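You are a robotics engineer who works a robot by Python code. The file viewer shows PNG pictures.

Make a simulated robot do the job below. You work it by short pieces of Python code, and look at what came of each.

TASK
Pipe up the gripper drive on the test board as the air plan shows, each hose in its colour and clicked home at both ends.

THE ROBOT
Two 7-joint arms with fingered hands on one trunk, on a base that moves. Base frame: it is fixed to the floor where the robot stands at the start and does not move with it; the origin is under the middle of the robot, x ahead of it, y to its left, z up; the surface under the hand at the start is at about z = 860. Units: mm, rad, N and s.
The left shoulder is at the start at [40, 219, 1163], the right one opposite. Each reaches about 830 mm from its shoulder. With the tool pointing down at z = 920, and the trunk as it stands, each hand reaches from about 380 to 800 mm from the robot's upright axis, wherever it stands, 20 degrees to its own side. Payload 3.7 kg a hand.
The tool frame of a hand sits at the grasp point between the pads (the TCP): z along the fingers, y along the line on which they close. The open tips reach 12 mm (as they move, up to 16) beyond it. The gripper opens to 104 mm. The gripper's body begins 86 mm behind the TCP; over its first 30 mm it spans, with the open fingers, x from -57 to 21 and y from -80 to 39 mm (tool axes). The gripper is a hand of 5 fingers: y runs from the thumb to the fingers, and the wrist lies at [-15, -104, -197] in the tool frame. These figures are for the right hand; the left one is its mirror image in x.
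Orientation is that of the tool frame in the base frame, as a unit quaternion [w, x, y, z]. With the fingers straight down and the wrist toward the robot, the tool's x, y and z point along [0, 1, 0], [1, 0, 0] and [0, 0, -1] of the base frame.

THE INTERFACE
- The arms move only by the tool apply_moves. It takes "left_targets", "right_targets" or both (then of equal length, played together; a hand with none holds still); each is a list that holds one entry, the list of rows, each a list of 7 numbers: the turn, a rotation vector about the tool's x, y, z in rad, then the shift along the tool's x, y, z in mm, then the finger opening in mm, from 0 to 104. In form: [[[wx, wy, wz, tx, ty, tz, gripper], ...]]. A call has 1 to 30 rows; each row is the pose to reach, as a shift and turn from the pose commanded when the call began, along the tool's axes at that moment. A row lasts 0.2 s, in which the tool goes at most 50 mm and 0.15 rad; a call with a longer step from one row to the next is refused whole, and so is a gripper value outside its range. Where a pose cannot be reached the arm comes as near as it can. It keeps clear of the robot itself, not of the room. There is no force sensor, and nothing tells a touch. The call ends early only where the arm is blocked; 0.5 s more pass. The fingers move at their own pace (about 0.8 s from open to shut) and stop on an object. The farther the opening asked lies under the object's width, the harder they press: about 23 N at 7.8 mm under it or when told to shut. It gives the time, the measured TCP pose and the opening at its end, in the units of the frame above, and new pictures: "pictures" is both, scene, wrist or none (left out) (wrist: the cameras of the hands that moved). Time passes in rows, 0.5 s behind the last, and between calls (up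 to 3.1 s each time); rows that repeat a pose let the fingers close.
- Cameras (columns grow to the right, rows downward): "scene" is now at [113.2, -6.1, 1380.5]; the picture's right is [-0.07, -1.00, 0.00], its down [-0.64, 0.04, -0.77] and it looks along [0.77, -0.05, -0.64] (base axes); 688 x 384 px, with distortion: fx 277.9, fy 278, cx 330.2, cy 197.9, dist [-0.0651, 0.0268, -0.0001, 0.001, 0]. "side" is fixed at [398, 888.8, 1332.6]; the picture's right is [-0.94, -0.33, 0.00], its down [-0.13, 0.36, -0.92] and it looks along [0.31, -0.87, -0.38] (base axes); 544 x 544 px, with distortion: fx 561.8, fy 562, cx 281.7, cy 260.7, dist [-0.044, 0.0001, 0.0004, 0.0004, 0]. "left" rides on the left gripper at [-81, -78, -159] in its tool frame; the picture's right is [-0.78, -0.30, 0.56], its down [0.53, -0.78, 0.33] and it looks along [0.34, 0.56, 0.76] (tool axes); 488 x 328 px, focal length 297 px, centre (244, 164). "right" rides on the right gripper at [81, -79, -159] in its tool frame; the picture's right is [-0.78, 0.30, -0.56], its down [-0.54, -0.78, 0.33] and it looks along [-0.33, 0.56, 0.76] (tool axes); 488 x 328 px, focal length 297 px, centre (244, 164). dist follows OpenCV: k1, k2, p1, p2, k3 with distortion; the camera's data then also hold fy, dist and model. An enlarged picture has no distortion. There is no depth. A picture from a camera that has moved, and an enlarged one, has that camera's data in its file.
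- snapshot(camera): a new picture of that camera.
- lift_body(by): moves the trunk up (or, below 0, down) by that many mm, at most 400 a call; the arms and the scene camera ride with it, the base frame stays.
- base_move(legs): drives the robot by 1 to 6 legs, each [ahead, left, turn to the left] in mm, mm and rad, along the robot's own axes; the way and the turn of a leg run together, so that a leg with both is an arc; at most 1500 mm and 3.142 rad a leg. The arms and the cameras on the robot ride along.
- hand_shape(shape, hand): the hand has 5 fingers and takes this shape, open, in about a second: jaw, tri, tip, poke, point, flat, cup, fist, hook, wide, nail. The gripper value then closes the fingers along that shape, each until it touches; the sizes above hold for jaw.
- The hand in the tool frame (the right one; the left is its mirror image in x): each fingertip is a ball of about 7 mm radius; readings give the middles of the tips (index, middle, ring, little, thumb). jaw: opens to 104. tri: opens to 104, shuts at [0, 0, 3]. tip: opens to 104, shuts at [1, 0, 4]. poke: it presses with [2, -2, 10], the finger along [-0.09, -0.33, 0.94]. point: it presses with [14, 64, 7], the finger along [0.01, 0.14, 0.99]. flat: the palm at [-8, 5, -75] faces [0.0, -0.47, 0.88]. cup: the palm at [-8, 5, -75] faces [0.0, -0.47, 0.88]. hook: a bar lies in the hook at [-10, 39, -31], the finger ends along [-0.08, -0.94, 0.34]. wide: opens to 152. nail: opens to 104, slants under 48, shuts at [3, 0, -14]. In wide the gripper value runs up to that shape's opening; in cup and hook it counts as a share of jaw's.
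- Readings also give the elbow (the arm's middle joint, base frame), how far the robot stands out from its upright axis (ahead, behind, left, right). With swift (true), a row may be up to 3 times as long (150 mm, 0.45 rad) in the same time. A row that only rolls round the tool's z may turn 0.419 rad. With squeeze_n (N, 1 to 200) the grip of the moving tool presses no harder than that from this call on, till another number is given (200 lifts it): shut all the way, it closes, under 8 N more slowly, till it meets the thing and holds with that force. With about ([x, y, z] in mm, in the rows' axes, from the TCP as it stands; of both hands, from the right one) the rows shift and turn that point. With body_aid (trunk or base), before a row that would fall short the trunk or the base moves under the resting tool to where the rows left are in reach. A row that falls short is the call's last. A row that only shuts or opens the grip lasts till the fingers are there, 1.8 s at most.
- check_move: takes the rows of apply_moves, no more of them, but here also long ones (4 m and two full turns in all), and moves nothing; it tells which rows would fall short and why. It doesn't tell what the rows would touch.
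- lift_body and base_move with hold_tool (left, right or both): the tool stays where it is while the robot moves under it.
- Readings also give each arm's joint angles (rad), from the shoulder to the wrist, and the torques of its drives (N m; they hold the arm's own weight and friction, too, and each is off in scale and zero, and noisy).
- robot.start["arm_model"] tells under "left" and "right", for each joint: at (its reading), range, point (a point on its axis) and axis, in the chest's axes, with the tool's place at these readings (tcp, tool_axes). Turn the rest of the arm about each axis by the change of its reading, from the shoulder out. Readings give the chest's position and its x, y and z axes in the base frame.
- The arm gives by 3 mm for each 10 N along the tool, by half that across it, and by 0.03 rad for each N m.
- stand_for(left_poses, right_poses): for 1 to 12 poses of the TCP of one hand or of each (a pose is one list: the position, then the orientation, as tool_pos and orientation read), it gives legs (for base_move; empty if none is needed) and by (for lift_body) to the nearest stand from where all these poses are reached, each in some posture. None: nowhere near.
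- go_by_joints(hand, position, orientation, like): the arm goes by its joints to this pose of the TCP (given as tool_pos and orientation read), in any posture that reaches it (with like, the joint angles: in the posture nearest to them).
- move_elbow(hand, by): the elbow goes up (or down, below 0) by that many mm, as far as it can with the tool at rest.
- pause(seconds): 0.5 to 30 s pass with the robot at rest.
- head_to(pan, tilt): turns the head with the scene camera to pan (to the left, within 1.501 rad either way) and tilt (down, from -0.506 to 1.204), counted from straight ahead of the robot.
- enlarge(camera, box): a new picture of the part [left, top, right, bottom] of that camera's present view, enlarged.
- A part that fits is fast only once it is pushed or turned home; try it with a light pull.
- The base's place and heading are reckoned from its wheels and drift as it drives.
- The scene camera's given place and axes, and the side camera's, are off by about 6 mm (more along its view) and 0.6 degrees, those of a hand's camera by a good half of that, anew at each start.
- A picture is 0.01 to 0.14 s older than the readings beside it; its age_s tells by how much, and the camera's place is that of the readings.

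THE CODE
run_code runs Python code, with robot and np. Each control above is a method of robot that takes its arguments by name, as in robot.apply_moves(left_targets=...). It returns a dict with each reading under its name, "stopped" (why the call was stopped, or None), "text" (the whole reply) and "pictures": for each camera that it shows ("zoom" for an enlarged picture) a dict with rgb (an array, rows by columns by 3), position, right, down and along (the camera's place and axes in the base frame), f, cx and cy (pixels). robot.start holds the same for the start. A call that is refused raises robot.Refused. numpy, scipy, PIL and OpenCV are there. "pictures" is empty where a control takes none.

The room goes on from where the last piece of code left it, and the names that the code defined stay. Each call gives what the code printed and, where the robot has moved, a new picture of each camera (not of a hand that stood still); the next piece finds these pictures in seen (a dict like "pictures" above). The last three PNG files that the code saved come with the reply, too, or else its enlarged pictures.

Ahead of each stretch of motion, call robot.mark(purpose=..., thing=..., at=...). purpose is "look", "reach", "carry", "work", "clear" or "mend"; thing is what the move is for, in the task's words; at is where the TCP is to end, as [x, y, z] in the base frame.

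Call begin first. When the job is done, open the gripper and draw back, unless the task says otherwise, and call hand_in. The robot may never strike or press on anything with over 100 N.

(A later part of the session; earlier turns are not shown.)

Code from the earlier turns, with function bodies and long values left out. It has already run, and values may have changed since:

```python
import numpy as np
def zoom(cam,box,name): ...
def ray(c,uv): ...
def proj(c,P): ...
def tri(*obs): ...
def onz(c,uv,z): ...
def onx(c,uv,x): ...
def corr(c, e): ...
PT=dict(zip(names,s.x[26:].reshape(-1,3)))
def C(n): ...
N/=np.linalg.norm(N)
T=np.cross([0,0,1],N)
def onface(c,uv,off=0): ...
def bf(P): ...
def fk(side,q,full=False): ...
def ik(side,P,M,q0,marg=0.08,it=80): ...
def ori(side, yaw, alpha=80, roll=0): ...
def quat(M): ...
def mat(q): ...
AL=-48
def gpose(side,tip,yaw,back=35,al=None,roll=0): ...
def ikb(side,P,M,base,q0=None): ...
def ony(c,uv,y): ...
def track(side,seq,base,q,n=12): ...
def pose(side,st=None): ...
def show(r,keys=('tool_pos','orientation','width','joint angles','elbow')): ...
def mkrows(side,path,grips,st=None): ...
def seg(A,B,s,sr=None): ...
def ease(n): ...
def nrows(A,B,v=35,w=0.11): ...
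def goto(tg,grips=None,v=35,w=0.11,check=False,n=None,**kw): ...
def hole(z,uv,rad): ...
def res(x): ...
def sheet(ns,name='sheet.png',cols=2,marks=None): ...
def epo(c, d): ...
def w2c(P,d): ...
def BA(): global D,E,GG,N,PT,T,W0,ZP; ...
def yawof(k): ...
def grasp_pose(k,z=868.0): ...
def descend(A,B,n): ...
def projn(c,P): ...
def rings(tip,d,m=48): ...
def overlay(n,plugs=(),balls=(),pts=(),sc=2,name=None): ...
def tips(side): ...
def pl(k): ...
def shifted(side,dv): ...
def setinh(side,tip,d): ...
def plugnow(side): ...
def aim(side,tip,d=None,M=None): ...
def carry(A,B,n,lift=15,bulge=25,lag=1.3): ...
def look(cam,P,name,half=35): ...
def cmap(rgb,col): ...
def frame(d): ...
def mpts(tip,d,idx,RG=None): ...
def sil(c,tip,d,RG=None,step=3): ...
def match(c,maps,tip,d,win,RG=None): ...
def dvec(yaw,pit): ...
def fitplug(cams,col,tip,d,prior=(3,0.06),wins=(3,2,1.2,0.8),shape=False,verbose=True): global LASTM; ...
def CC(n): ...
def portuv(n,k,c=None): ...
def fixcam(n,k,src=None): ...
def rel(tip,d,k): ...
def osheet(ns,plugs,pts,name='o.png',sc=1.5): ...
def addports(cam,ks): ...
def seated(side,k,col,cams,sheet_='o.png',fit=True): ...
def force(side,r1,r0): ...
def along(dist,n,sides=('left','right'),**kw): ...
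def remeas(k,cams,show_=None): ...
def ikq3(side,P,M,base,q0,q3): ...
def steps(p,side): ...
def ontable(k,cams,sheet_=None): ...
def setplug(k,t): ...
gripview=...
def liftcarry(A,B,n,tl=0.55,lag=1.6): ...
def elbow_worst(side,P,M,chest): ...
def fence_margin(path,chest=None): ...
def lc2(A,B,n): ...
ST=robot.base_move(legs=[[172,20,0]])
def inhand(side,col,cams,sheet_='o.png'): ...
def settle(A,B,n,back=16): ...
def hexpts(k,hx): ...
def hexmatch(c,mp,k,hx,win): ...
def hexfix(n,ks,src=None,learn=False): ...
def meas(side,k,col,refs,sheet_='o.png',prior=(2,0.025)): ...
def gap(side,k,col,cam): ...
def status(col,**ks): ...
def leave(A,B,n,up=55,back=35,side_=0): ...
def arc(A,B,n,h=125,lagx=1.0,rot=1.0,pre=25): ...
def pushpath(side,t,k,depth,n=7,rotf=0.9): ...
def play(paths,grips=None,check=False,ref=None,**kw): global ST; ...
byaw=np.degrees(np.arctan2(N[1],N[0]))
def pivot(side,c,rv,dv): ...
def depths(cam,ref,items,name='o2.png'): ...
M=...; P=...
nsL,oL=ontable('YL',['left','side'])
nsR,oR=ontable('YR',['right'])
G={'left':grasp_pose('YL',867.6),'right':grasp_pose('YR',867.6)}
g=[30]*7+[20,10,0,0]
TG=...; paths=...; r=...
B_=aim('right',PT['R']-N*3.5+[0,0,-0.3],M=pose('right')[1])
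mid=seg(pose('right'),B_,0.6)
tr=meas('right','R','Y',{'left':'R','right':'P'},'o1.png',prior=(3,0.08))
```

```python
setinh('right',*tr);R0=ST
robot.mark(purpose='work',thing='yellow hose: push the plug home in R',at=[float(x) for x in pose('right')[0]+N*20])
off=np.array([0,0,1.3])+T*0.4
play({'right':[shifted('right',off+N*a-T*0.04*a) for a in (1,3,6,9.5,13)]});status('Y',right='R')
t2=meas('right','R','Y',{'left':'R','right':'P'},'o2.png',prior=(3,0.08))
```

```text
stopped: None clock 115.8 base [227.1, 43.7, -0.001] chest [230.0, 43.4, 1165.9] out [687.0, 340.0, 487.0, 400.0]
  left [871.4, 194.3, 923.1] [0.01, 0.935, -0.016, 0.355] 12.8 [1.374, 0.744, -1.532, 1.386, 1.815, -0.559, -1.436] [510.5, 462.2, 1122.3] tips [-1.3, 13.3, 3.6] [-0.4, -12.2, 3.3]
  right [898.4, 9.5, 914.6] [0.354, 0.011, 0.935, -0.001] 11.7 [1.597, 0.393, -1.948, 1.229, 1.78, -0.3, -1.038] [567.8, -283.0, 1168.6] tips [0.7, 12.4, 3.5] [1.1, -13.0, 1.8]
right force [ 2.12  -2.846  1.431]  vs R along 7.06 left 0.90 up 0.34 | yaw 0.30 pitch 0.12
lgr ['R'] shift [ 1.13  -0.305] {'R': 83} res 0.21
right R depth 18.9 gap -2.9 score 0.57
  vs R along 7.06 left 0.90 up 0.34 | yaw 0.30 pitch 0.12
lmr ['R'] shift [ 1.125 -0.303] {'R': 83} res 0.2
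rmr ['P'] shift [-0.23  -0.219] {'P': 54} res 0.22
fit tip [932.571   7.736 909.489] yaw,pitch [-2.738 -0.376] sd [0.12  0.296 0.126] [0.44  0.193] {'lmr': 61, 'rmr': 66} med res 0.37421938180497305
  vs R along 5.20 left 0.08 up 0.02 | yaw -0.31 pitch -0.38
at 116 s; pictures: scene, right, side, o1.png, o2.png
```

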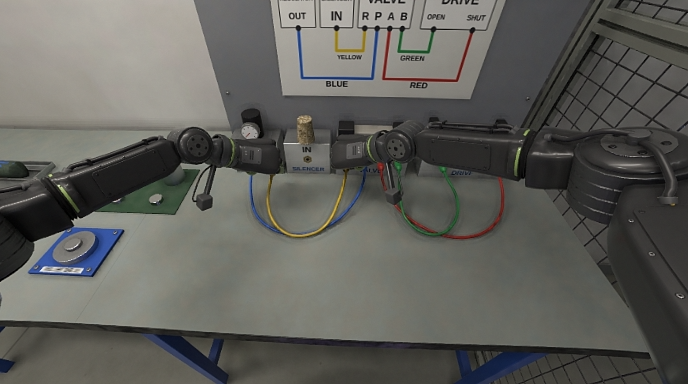

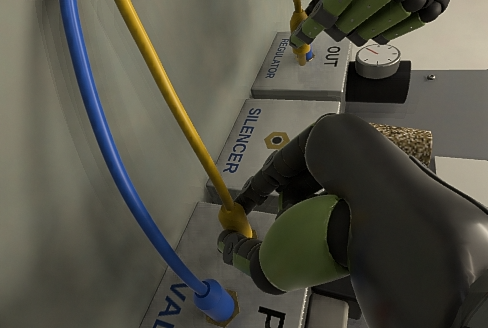

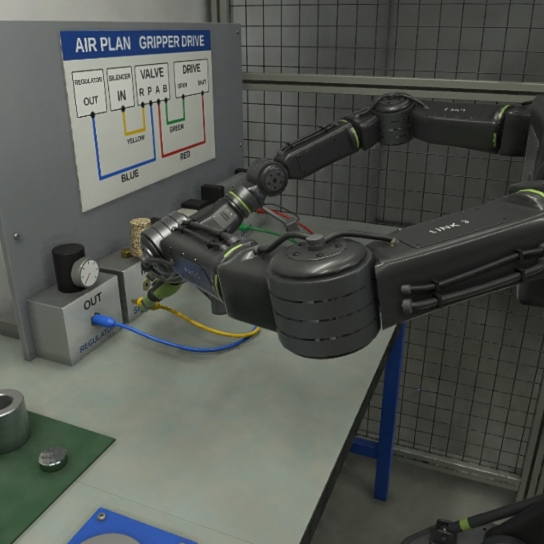

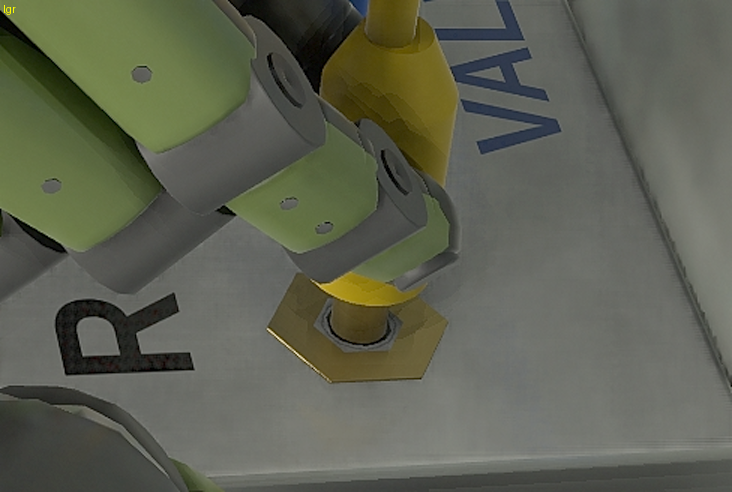

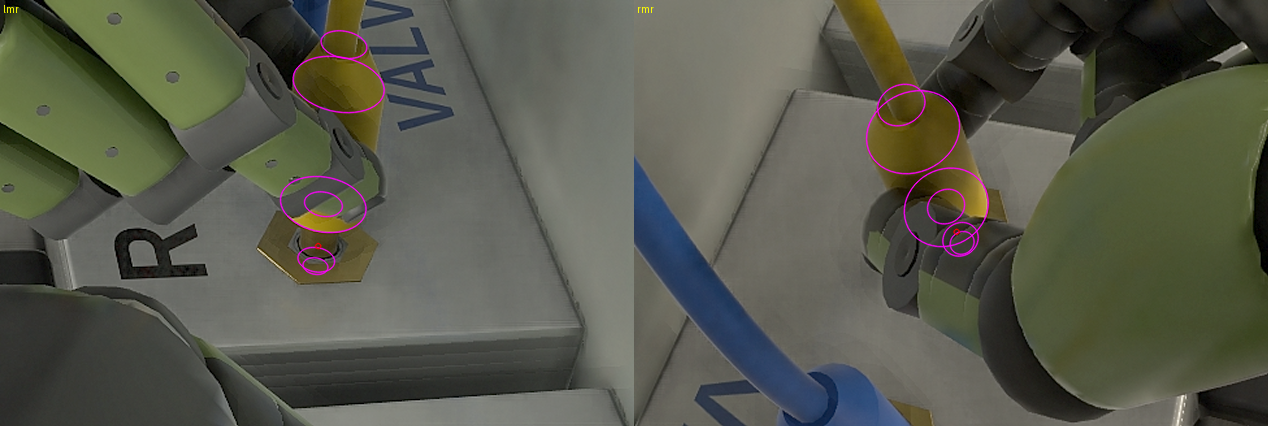

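```python
play({'right':[shifted('right',(N*20-T*1.6)*(i+1)/5) for i in range(5)]});print(force('right',ST,R0))
setinh('right',PT['R']+N*15,N)
t2=meas('right','R','Y',{'left':'R','right':'P'},'o2.png',prior=(3,0.03))
look('left',PT['R']-N*10,'lx',20)
```

```text
stopped: None clock 117.2 base [227.0, 43.7, -0.001] chest [227.4, 43.5, 1166.5] out [700.0, 342.0, 485.0, 388.0]
  left [871.7, 192.8, 923.0] [0.01, 0.934, -0.017, 0.357] 12.8 [1.37, 0.737, -1.531, 1.374, 1.82, -0.56, -1.443] [510.6, 459.2, 1119.4] tips [-1.3, 13.3, 3.6] [-0.4, -12.2, 3.3]
  right [911.7, 8.9, 913.8] [0.35, 0.009, 0.937, -0.002] 11.0 [1.527, 0.365, -1.834, 1.115, 1.862, -0.384, -1.208] [568.9, -273.1, 1150.0] tips [0.7, 12.4, 3.5] [3.6, -12.5, 1.6]
[ 9.037 -3.481  1.706]
  vs R along 15.00 left -0.00 up 0.00 | yaw 0.00 pitch 0.00
lmr ['R'] shift [2.311 1.078] {'R': 26} res 0.06
rmr ['P'] shift [ 0.085 -1.219] {'P': 57} res 0.34
fit tip [943.316   7.897 909.665] yaw,pitch [-2.896  1.022] sd [0.12  0.454 0.25 ] [0.64  0.352] {'lmr': 59, 'rmr': 61} med res 0.40412786166586334
  vs R along 15.93 left 0.70 up 0.20 | yaw -0.47 pitch 1.02
at 117 s; pictures: scene, right, side, o2.png, lx.png
```

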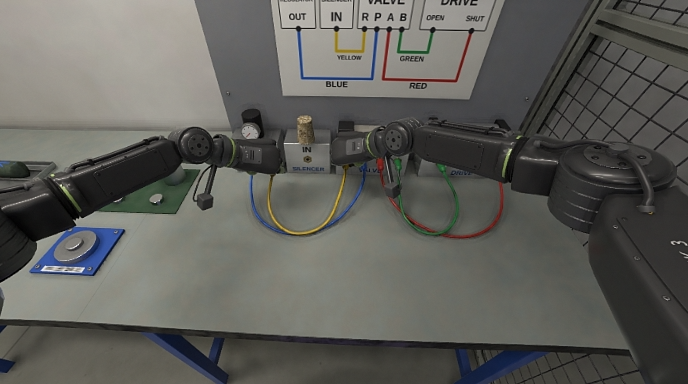

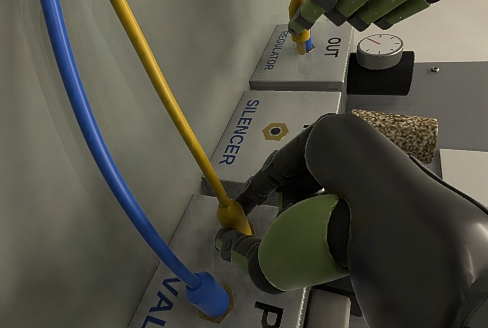

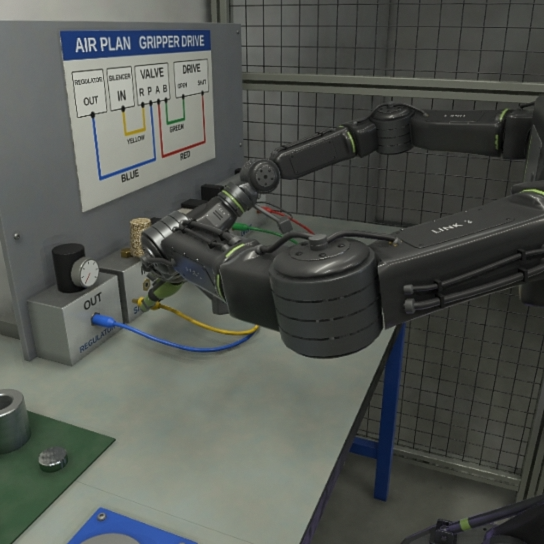

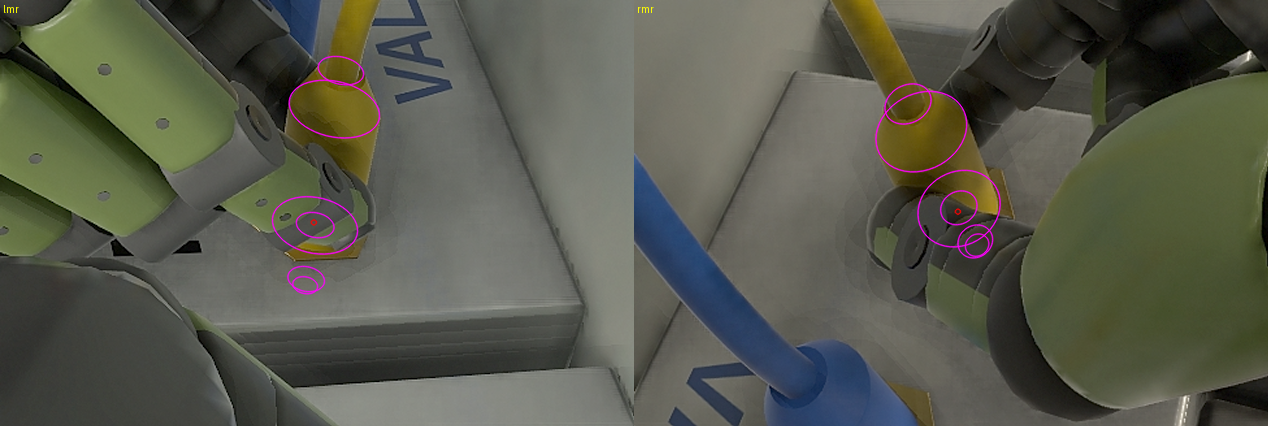

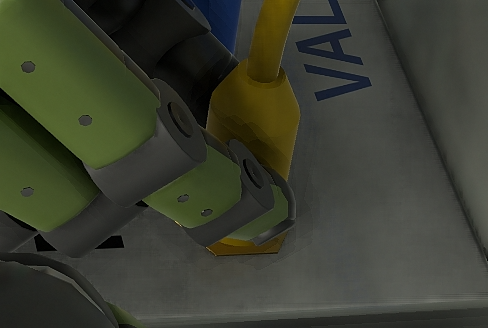

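```python
robot.mark(purpose='work',thing='yellow hose: seat and light pull at R',at=[float(x) for x in pose('right')[0]-N*2])
play({'right':[shifted('right',N*a) for a in (2.5,2.5,-4,-11,-16)]});print(force('right',ST,R0))
setinh('right',PT['R']+N*15,N)
t2=meas('right','R','Y',{'left':'R','right':'P'},'o2.png',prior=(3,0.03))
tl=meas('left','IN','Y',{'right':'IN','left':'OUT','side':'IN'},'o1.png',prior=(3,0.08))
P,M=pose('left');print(M.T@(tl[0]-P),M.T@tl[1])
```

```text
stopped: None clock 118.5 base [227.6, 43.7, -0.001] chest [233.4, 44.4, 1166.8] out [695.0, 339.0, 487.0, 398.0]
  left [874.1, 194.4, 921.7] [0.01, 0.935, -0.016, 0.355] 12.8 [1.375, 0.744, -1.534, 1.388, 1.813, -0.557, -1.431] [511.4, 459.8, 1116.7] tips [-1.3, 13.3, 3.6] [-0.4, -12.2, 3.3]
  right [907.3, 7.6, 913.0] [0.357, 0.013, 0.934, -0.003] 9.5 [1.567, 0.391, -1.901, 1.197, 1.78, -0.323, -1.082] [567.6, -280.7, 1159.5] tips [0.7, 12.4, 3.5] [1.7, -12.0, 2.8]
[-4.347 -0.981 -1.062]
  vs R along 15.00 left -0.00 up 0.00 | yaw 0.00 pitch -0.00
lmr ['R'] shift [ 1.292 -0.146] {'R': 47} res 0.09
rmr ['P'] shift [ 0.481 -0.191] {'P': 57} res 0.24
fit tip [943.254   9.102 909.511] yaw,pitch [0.322 0.4  ] sd [0.112 0.535 0.23 ] [0.74 0.32] {'lmr': 55, 'rmr': 62} med res 0.45145653264161695
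  vs R along 15.82 left 1.90 up 0.04 | yaw 2.75 pitch 0.40
  vs IN along -24.02 left 82.66 up 7.33 | yaw 0.30 pitch -0.45
rml ['IN'] shift [ 0.717 -0.35 ] {'IN': 84} res 0.7
lmlp out of view [272.816 328.822]
Traceback (most recent call last):
  File "code83", line 6, in <module>
    tl=meas('left','IN','Y',{'right':'IN','left':'OUT','side':'IN'},'o1.png',prior=(3,0.08))
  File "code47", line 8, in meas
    os.remove(n+'.png');look(cam,PT[ref],n+'p',20);os.remove(n+'p.png');hexfix(n,[ref],n+'p');ns.append(n)
                                                   ~~~~~~~~~^^^^^^^^^^^
FileNotFoundError: [Errno 2] No such file or directory: 'lmlp.png'
at 119 s; pictures: scene, right, left, side, o2.png
```

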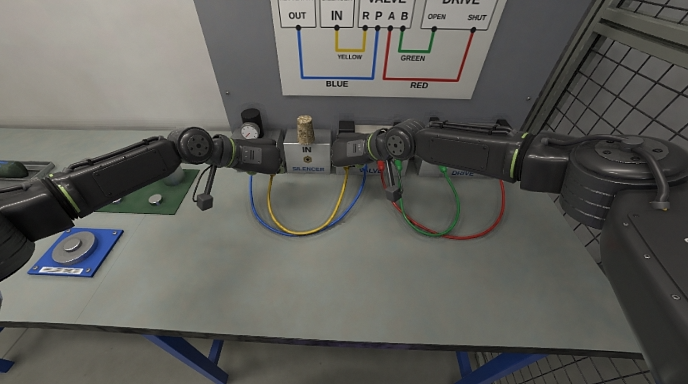

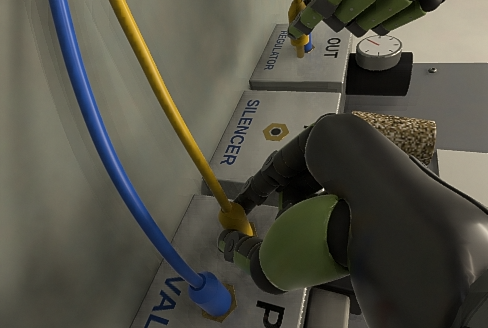

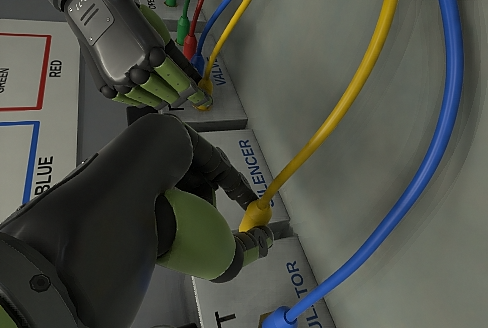

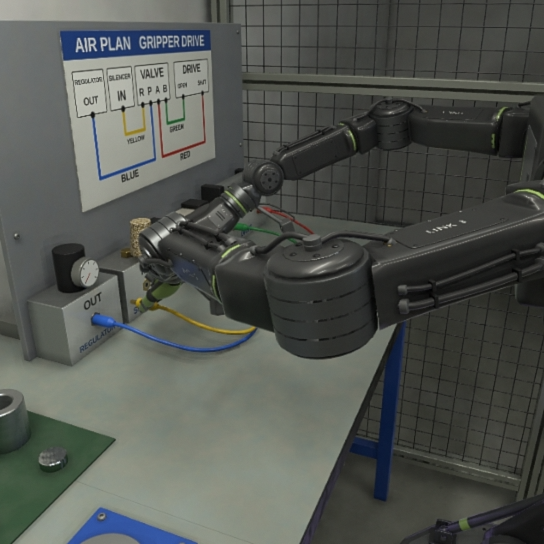

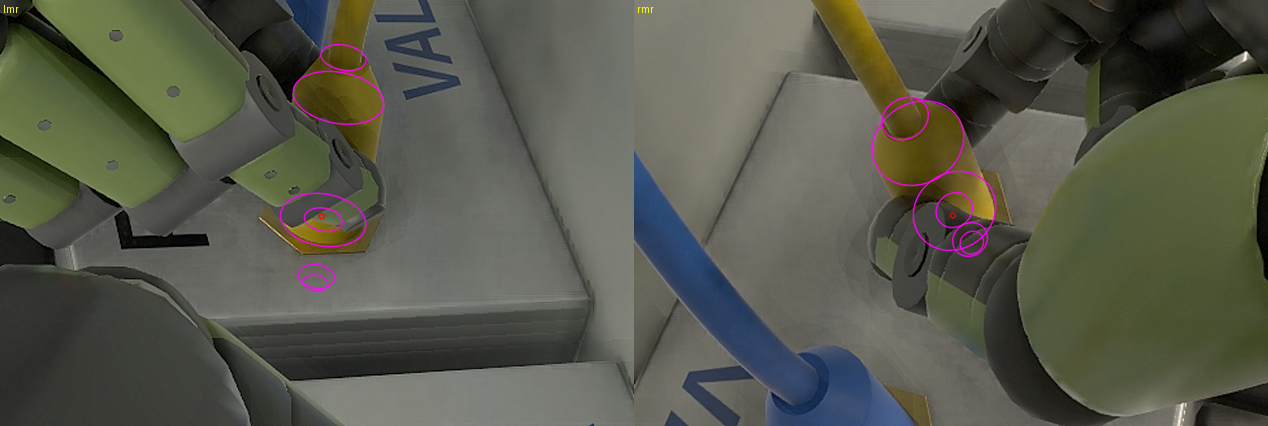

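```python
tl=meas('left','IN','Y',{'right':'IN','left':'R','side':'OUT'},'o1.png',prior=(3,0.08))
P,M=pose('left');print(M.T@(tl[0]-P),M.T@tl[1])
```

```text
vs IN along -24.02 left 82.66 up 7.33 | yaw 0.30 pitch -0.45
rml ['IN'] shift [ 0.713 -0.347] {'IN': 84} res 0.68
lml ['R'] shift [ 1.299 -0.145] {'R': 47} res 0.12
sml ['OUT'] shift [0.117 0.078] {'OUT': 40} res 0.58
fit tip [910.183 191.64  917.887] yaw,pitch [-2.409 -0.205] sd [0.084 0.129 0.069] [0.225 0.135] {'rml': 100, 'lml': 70, 'sml': 77} med res 0.5598322995484708
  vs IN along -24.96 left 80.27 up 8.43 | yaw 0.02 pitch -0.20
   without rml  vs IN along -25.17 left 80.43 up 8.36 | yaw 0.28 pitch -0.20
   without lml  vs IN along -24.89 left 80.16 up 8.44 | yaw -0.13 pitch -0.28
   without sml  vs IN along -24.58 left 80.79 up 8.38 | yaw 0.87 pitch -0.23
[24.507  1.395 26.862] [0.746 0.005 0.666]
at 119 s; pictures: o1.png
```

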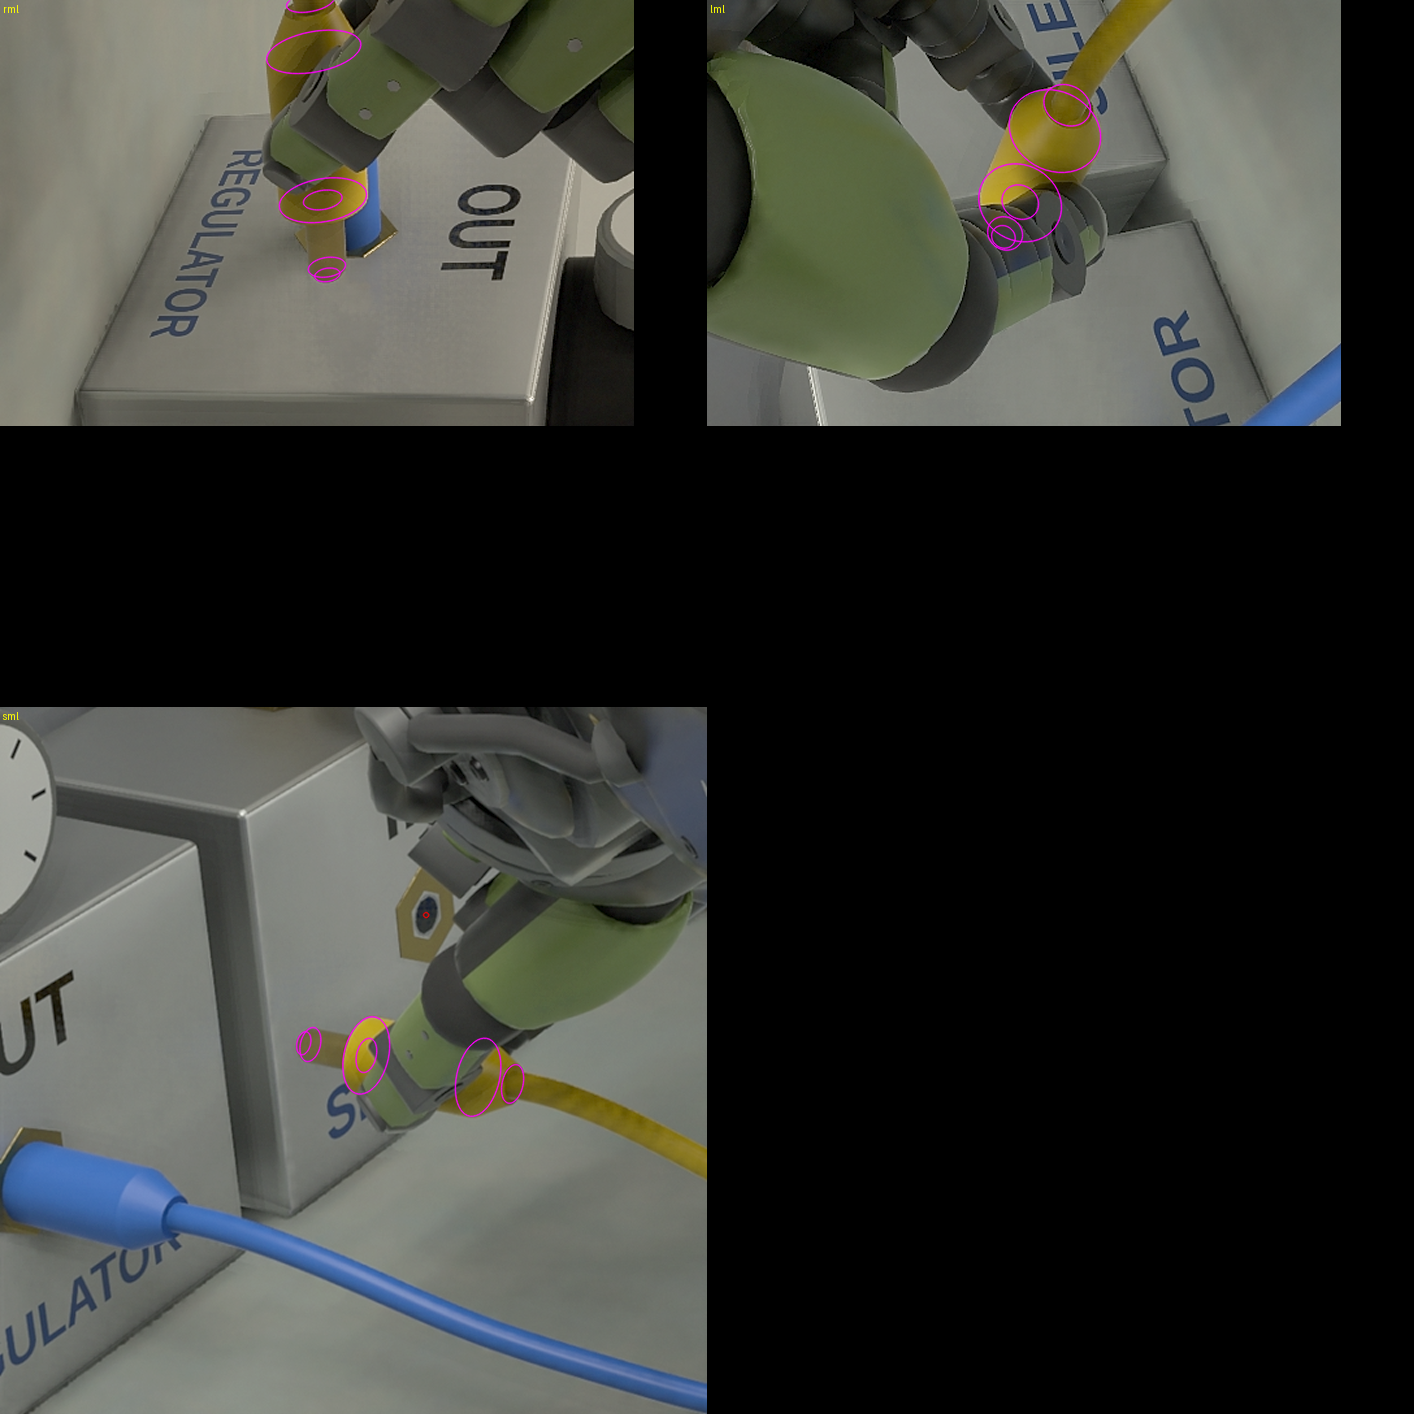

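```python
setinh('left',*tl)
TL=aim('left',PT['IN']-N*6,M=pose('left')[1]);A=pose('left');Rr=pose('right')
RO=(np.array([865,-85,958.]),ori('right',byaw,AL))
pr_=[Rr];pl_=[A]
for s_ in ease(7):
    c1=Rr[0]+[-22,0,55];P=(1-s_)**2*Rr[0]+2*s_*(1-s_)*c1+s_**2*RO[0];pr_.append((P,seg(Rr,RO,s_)[1]))
    u=min(1,s_/0.9);P,M=seg(A,TL,u);P=P-N*((P-A[0])@N)+N*((TL[0]-A[0])@N)*s_**4;pl_.append((P,M))
print(fence_margin(pr_),[int(a[0][1]-b[0][1]) for a,b in zip(pl_,pr_)])
r=play({'left':pl_,'right':pr_},{'right':27},check=True)
if 'every row is in reach' in r['text']:
    robot.mark(purpose='carry',thing='yellow hose to silencer IN',at=[float(x) for x in TL[0]])
    play({'left':pl_,'right':pr_},{'right':27})
    tl=meas('left','IN','Y',{'right':'IN','side':'IN'},'o1.png',prior=(3,0.08))
```

```text
[236, 231, 222, 208, 191, 172, 155, 144] [186, 179, 171, 165, 166, 172, 182, 198]
every row is in reach
left fingertips at the last pose, as now bent (base frame): [[890.0, 99.0, 911.0], [855.0, 115.0, 964.0], [863.0, 117.0, 981.0], [869.0, 118.0, 992.0], [891.0, 125.0, 913.0]]
right fingertips at the last pose, as now bent (base frame): [[865.0, -74.0, 956.0], [830.0, -87.0, 1009.0], [838.0, -89.0, 1025.0], [843.0, -92.0, 1037.0], [863.0, -98.0, 957.0]]
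stopped: None clock 121.8 base [227.2, 43.7, -0.001] chest [230.3, 42.7, 1165.8] out [676.0, 340.0, 433.0, 488.0]
  left [888.0, 112.4, 916.0] [0.009, 0.934, -0.017, 0.356] 12.9 [1.41, 0.541, -1.607, 1.293, 1.679, -0.492, -1.234] [544.1, 405.3, 1120.3] tips [-0.8, 13.8, 3.4] [-0.6, -12.8, 3.2]
  right [862.4, -87.0, 958.7] [0.356, 0.017, 0.934, -0.004] 29.4 [1.723, 0.707, -1.963, 1.517, 1.813, -0.351, -1.103] [518.8, -373.5, 1195.7] tips [0.3, 20.8, 4.3] [0.6, -22.2, 1.4]
  vs IN along -7.59 left -1.10 up 2.82 | yaw -0.05 pitch -0.06
rml ['IN'] shift [-0.886 -0.217] {'IN': 77} res 0.28
sml ['IN'] shift [0.194 0.05 ] {'IN': 79} res 0.14
fit tip [924.408 109.543 910.897] yaw,pitch [-1.953  0.002] sd [0.088 0.148 0.079] [0.294 0.141] {'rml': 85, 'sml': 68} med res 0.3654567808134454
  vs IN along -7.27 left -1.15 up 1.44 | yaw 0.47 pitch 0.00
at 122 s; pictures: scene, right, left, side, o1.png
```

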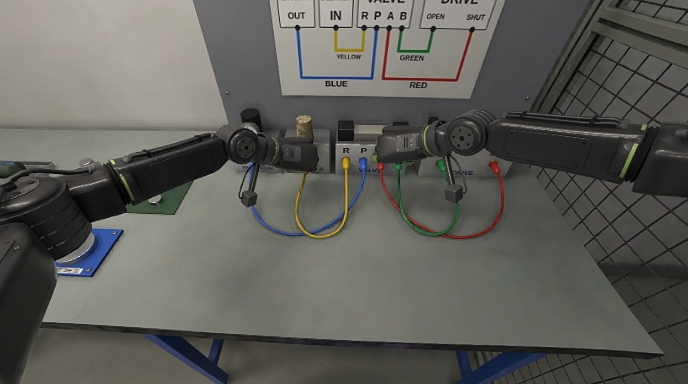

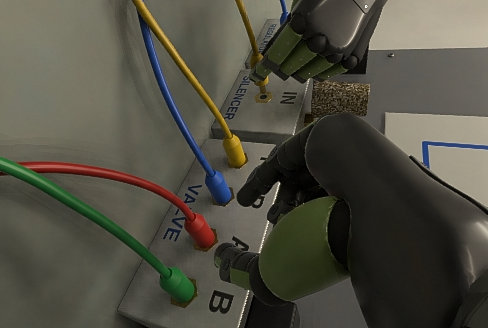

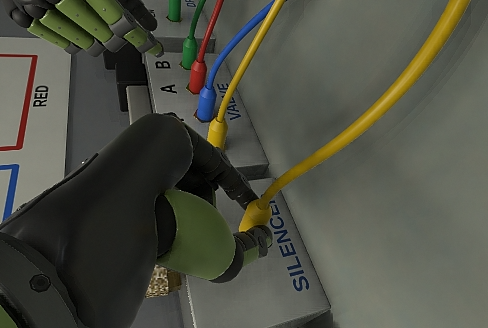

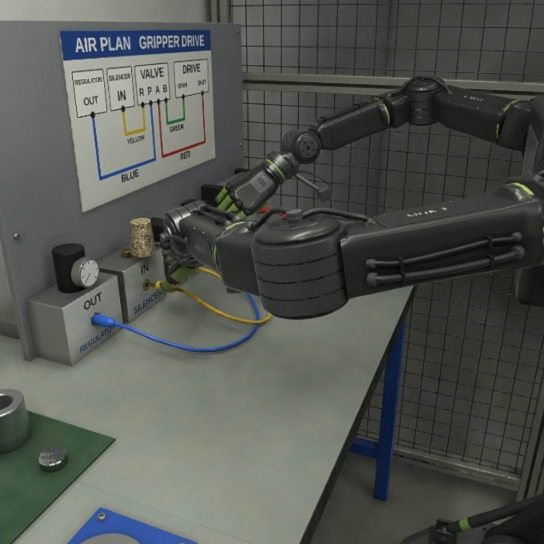

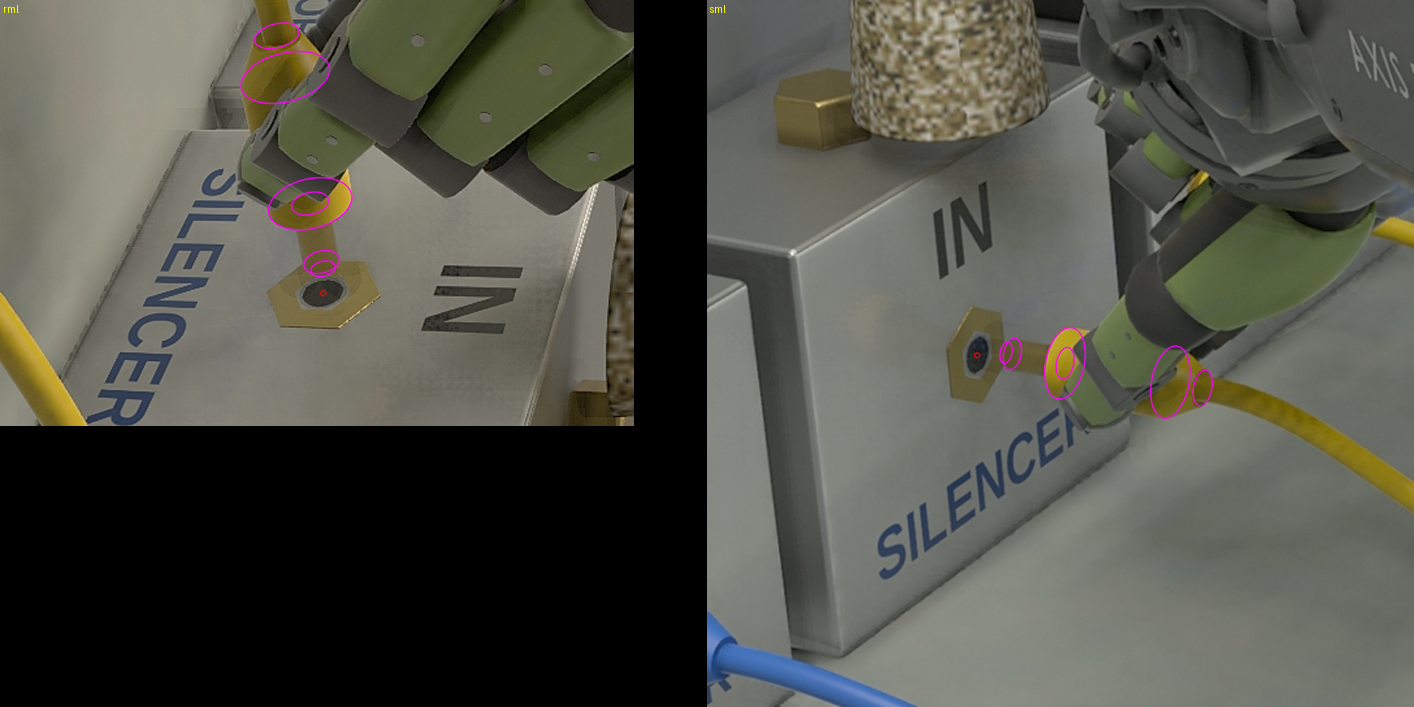

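```python
off=T*1.3+np.array([0,0,-1.4])
play({'left':[shifted('left',off+N*1.5),shifted('left',off+N*4.3)]})
setinh('left',PT['IN']-N*3,N)
tl=meas('left','IN','Y',{'right':'IN','side':'IN'},'o1.png',prior=(3,0.08))
```

```text
stopped: None clock 122.6 base [227.2, 43.7, -0.001] chest [230.4, 42.6, 1165.8] out [682.0, 340.0, 428.0, 488.0]
  left [893.3, 112.2, 912.8] [0.01, 0.935, -0.017, 0.355] 12.9 [1.398, 0.527, -1.59, 1.258, 1.705, -0.504, -1.278] [547.4, 404.2, 1116.3] tips [-0.8, 13.8, 3.4] [-0.6, -12.8, 3.2]
  right [862.4, -86.8, 958.6] [0.356, 0.017, 0.934, -0.004] 29.4 [1.723, 0.707, -1.963, 1.517, 1.813, -0.351, -1.101] [518.8, -373.5, 1195.7] tips [0.3, 20.8, 4.3] [0.6, -22.2, 1.4]
  vs IN along -3.00 left 0.00 up 0.00 | yaw 0.00 pitch 0.00
rml ['IN'] shift [-0.879 -0.131] {'IN': 77} res 0.36
sml ['IN'] shift [0.196 0.064] {'IN': 78} res 0.21
fit tip [929.368 111.327 909.121] yaw,pitch [-1.906  0.084] sd [0.078 0.14  0.081] [0.293 0.146] {'rml': 82, 'sml': 69} med res 0.3158248173945098
  vs IN along -2.39 left 0.84 up -0.34 | yaw 0.52 pitch 0.08
at 123 s; pictures: scene, left, side, o1.png
```

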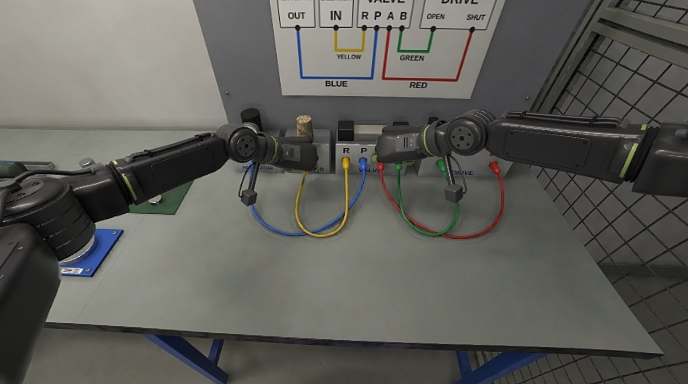

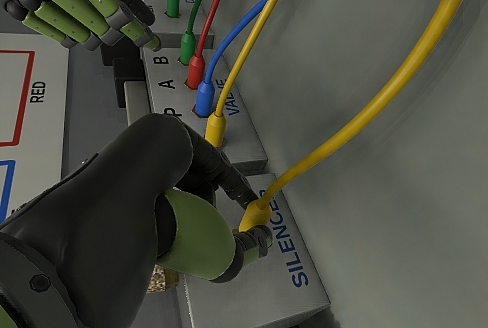

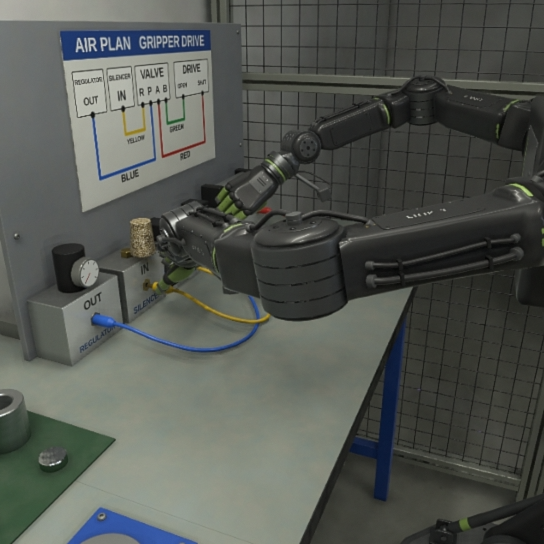

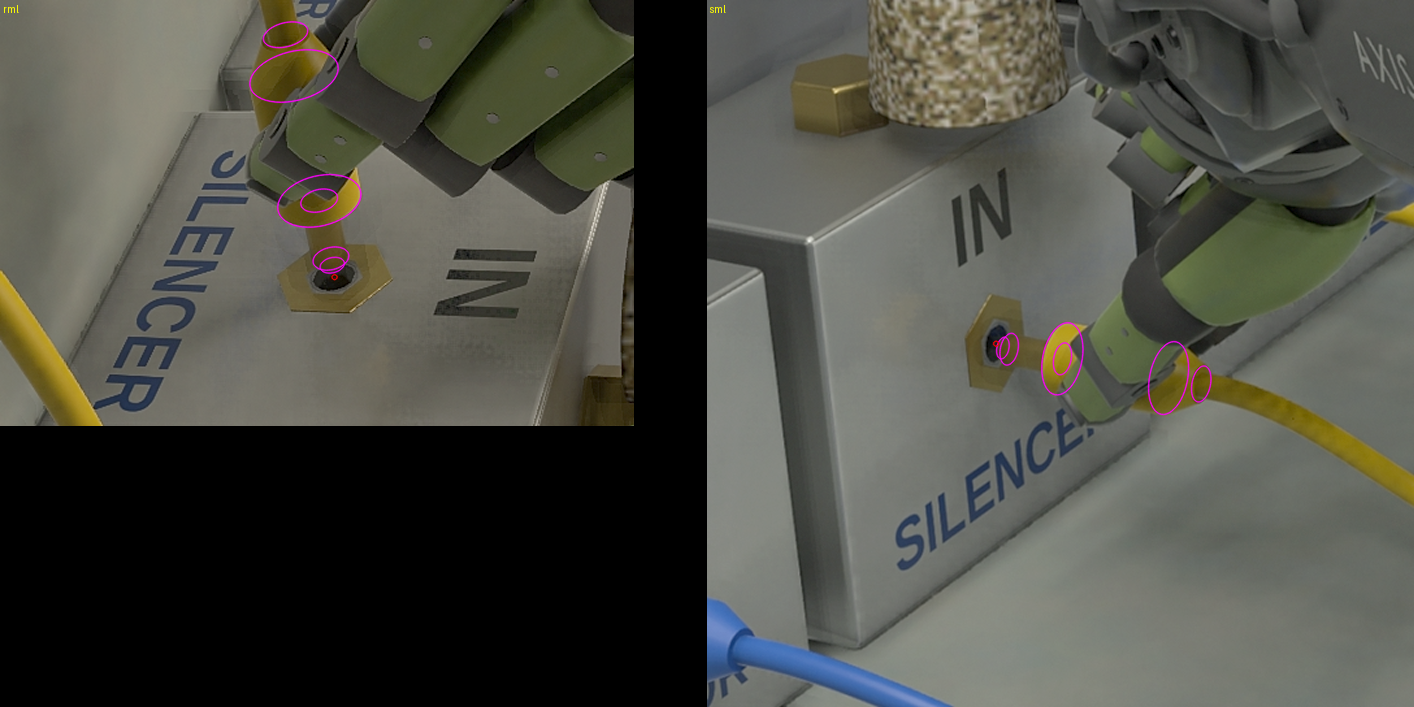

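```python
setinh('left',*tl);R0=ST
robot.mark(purpose='work',thing='yellow hose: push the plug home in IN',at=[float(x) for x in pose('left')[0]+N*19])
off=np.array([0,0,0.3])-T*0.5
play({'left':[shifted('left',off+N*a+T*0.02*a) for a in (1.5,4,7.5,11,14)]});print(force('left',ST,R0))
t2=meas('left','IN','Y',{'right':'IN','side':'IN'},'o2.png',prior=(3,0.05))
```

```text
stopped: None clock 124.1 base [227.0, 43.7, -0.001] chest [229.4, 41.7, 1166.6] out [692.0, 341.0, 417.0, 487.0]
  left [905.1, 110.5, 914.7] [0.009, 0.932, -0.021, 0.361] 13.5 [1.381, 0.489, -1.552, 1.182, 1.744, -0.529, -1.361] [554.4, 392.0, 1112.9] tips [-6.7, 12.8, 3.6] [-4.1, -12.0, 2.2]
  right [863.6, -85.6, 959.3] [0.356, 0.017, 0.934, -0.004] 29.4 [1.719, 0.705, -1.96, 1.513, 1.817, -0.353, -1.107] [517.0, -367.9, 1199.6] tips [0.3, 20.8, 4.3] [0.6, -22.2, 1.4]
[2.017 1.469 0.298]
  vs IN along 9.52 left -0.59 up 2.04 | yaw 0.13 pitch 0.85
rml ['IN'] shift [1.02  0.591] {'IN': 62} res 0.23
sml ['IN'] shift [0.181 0.113] {'IN': 65} res 0.25
fit tip [938.478 110.076 909.809] yaw,pitch [-0.08   1.774] sd [0.143 0.207 0.129] [0.402 0.236] {'rml': 71, 'sml': 64} med res 0.642823373691828
  vs IN along 6.77 left -0.03 up 0.35 | yaw 2.35 pitch 1.77
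at 124 s; pictures: scene, left, side, o2.png
```

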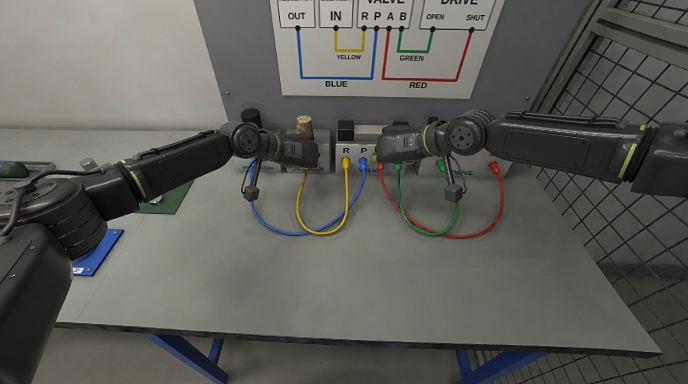

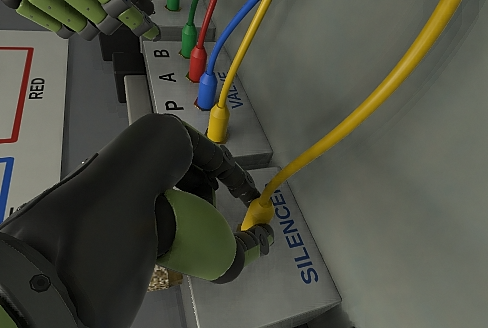

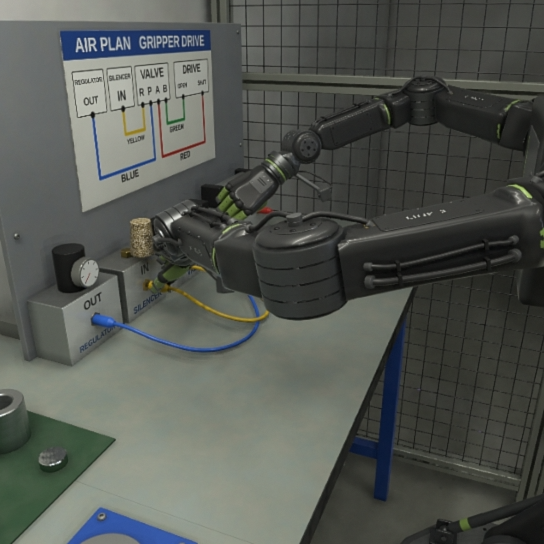

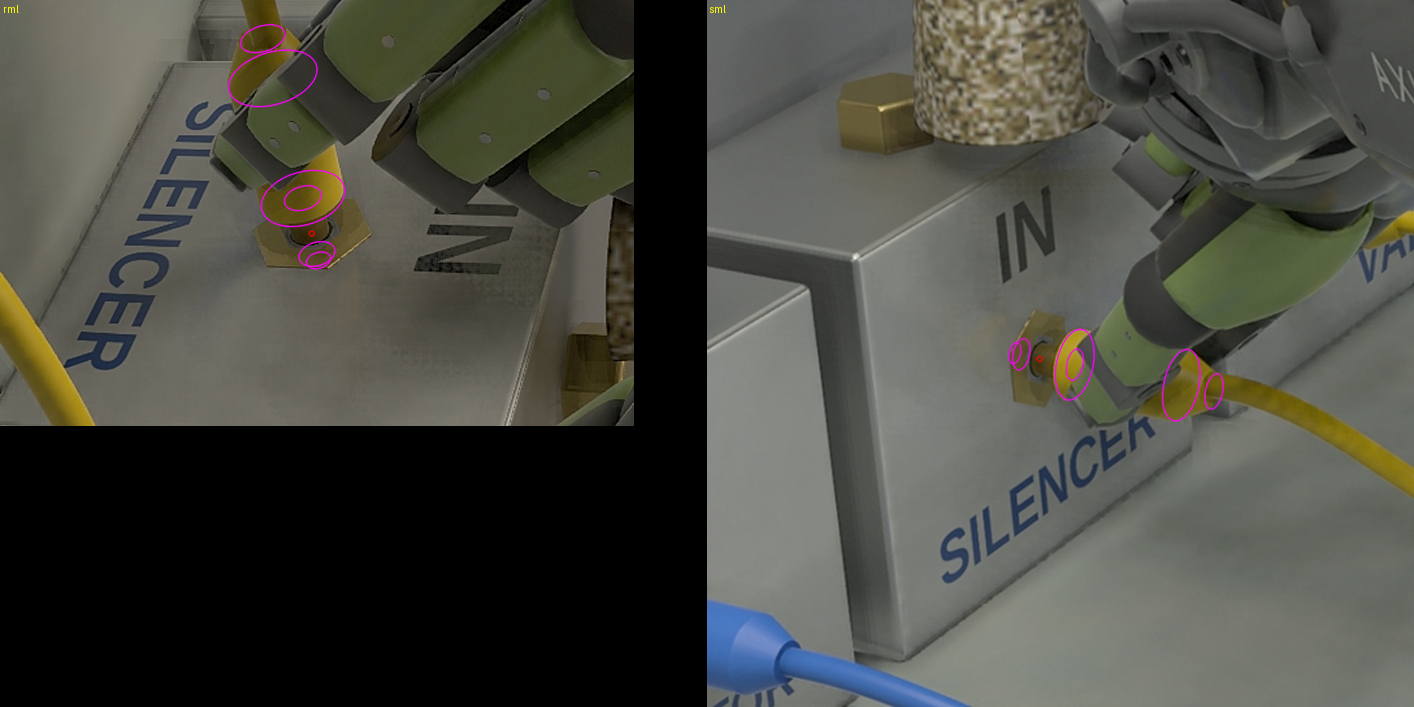

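```python
for b in tips('left'):
    q=b-t2[0];a=q@t2[1];e=q-a*t2[1];print('back from tip %.1f left %.1f up %.1f'%(-a,e@T,e[2]))
look('left',PT['IN']-N*28,'lx',25);overlay('lx',[t2],tips('left'),name='o1');overlay('rml',[t2],tips('left'),name='o2')
```

```text
back from tip 36.5 left -12.3 up -1.1
back from tip 34.4 left 12.4 up 1.5
at 124 s; pictures: lx.png, o1.png, o2.png
```

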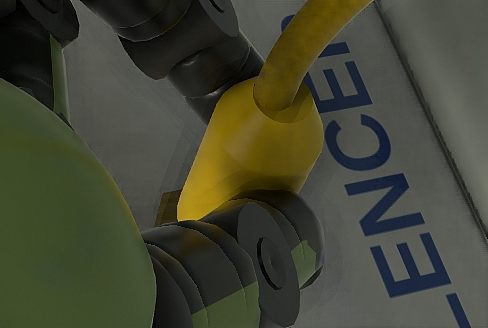

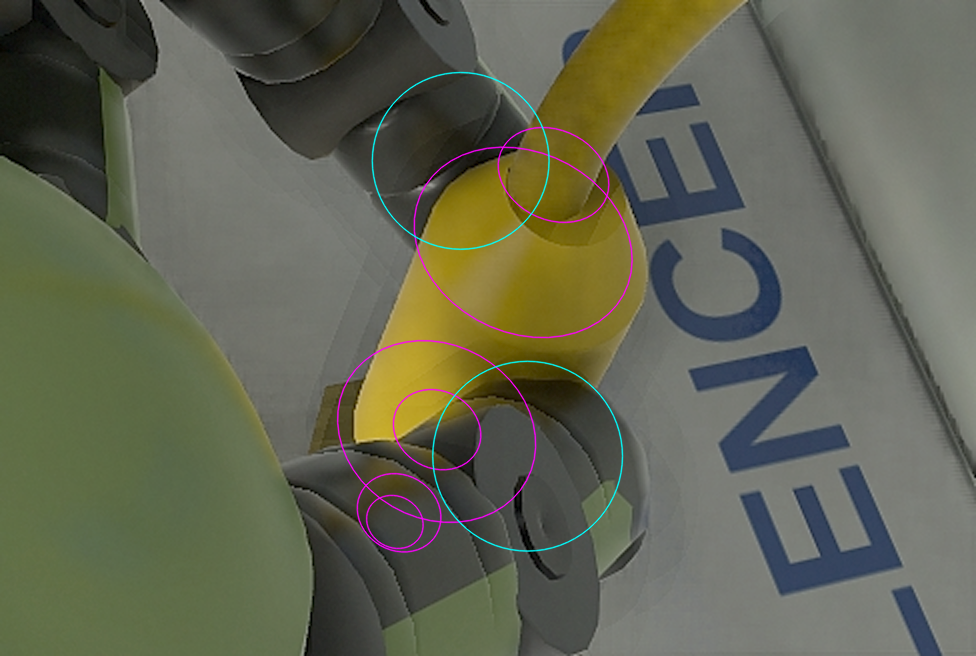

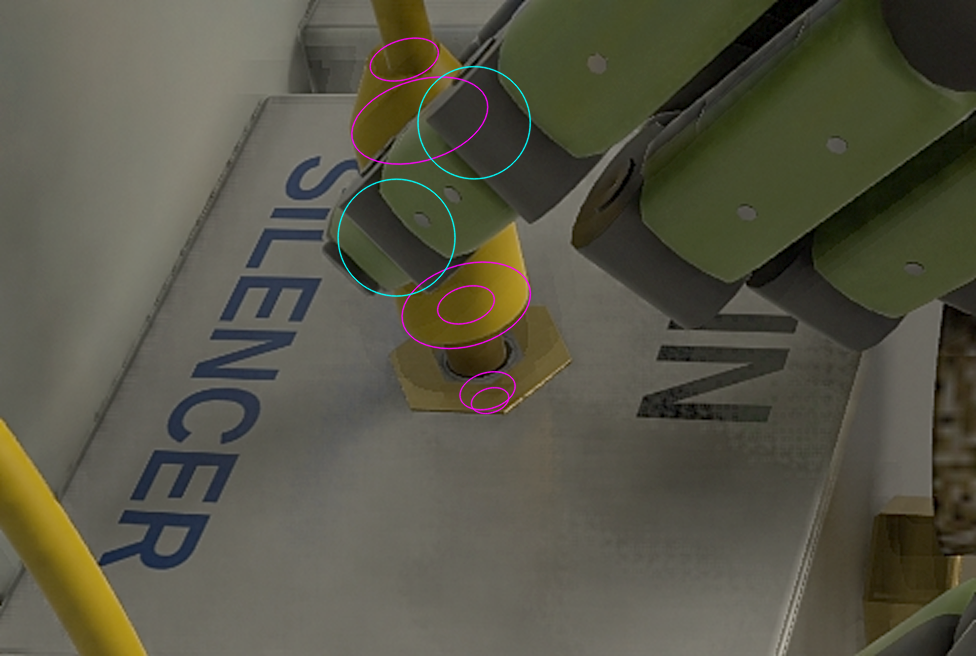

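```python
off=T*1.4+np.array([0,0,1.8])
play({'left':[shifted('left',off+N*a) for a in (2,5.5,9)]});print(force('left',ST,R0))
setinh('left',PT['IN']+N*12,N)
t2=meas('left','IN','Y',{'right':'IN','side':'IN'},'o2.png',prior=(3,0.05))
for b in tips('left'):
    q=b-t2[0];a=q@t2[1];e=q-a*t2[1];print('back from tip %.1f left %.1f up %.1f'%(-a,e@T,e[2]))
```

```text
stopped: None clock 125.3 base [226.9, 43.7, -0.001] chest [226.4, 42.0, 1166.6] out [694.0, 343.0, 413.0, 487.0]
  left [906.7, 110.7, 916.1] [0.01, 0.931, -0.024, 0.363] 11.9 [1.37, 0.475, -1.532, 1.152, 1.761, -0.543, -1.403] [554.6, 390.1, 1109.6] tips [0.0, 11.3, 3.2] [-1.2, -11.9, 2.0]
  right [860.4, -87.5, 959.9] [0.357, 0.017, 0.934, -0.004] 29.4 [1.716, 0.703, -1.957, 1.506, 1.822, -0.354, -1.114] [520.3, -367.1, 1195.4] tips [0.3, 20.8, 4.3] [0.6, -22.2, 1.4]
[16.907  2.272  2.306]
  vs IN along 12.00 left -0.00 up 0.00 | yaw -0.00 pitch 0.00
rml ['IN'] shift [-0.643 -0.351] {'IN': 66} res 0.48
sml ['IN'] shift [0.153 0.128] {'IN': 64} res 0.22
fit tip [940.236 109.686 909.165] yaw,pitch [ 0.102 -2.393] sd [0.16  0.301 0.157] [0.474 0.239] {'rml': 66, 'sml': 60} med res 0.733982182602779
  vs IN along 8.54 left -0.34 up -0.29 | yaw 2.53 pitch -2.39
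back from tip 32.1 left -10.3 up 3.3
back from tip 32.6 left 12.9 up 3.3
at 125 s; pictures: scene, side, o2.png
```

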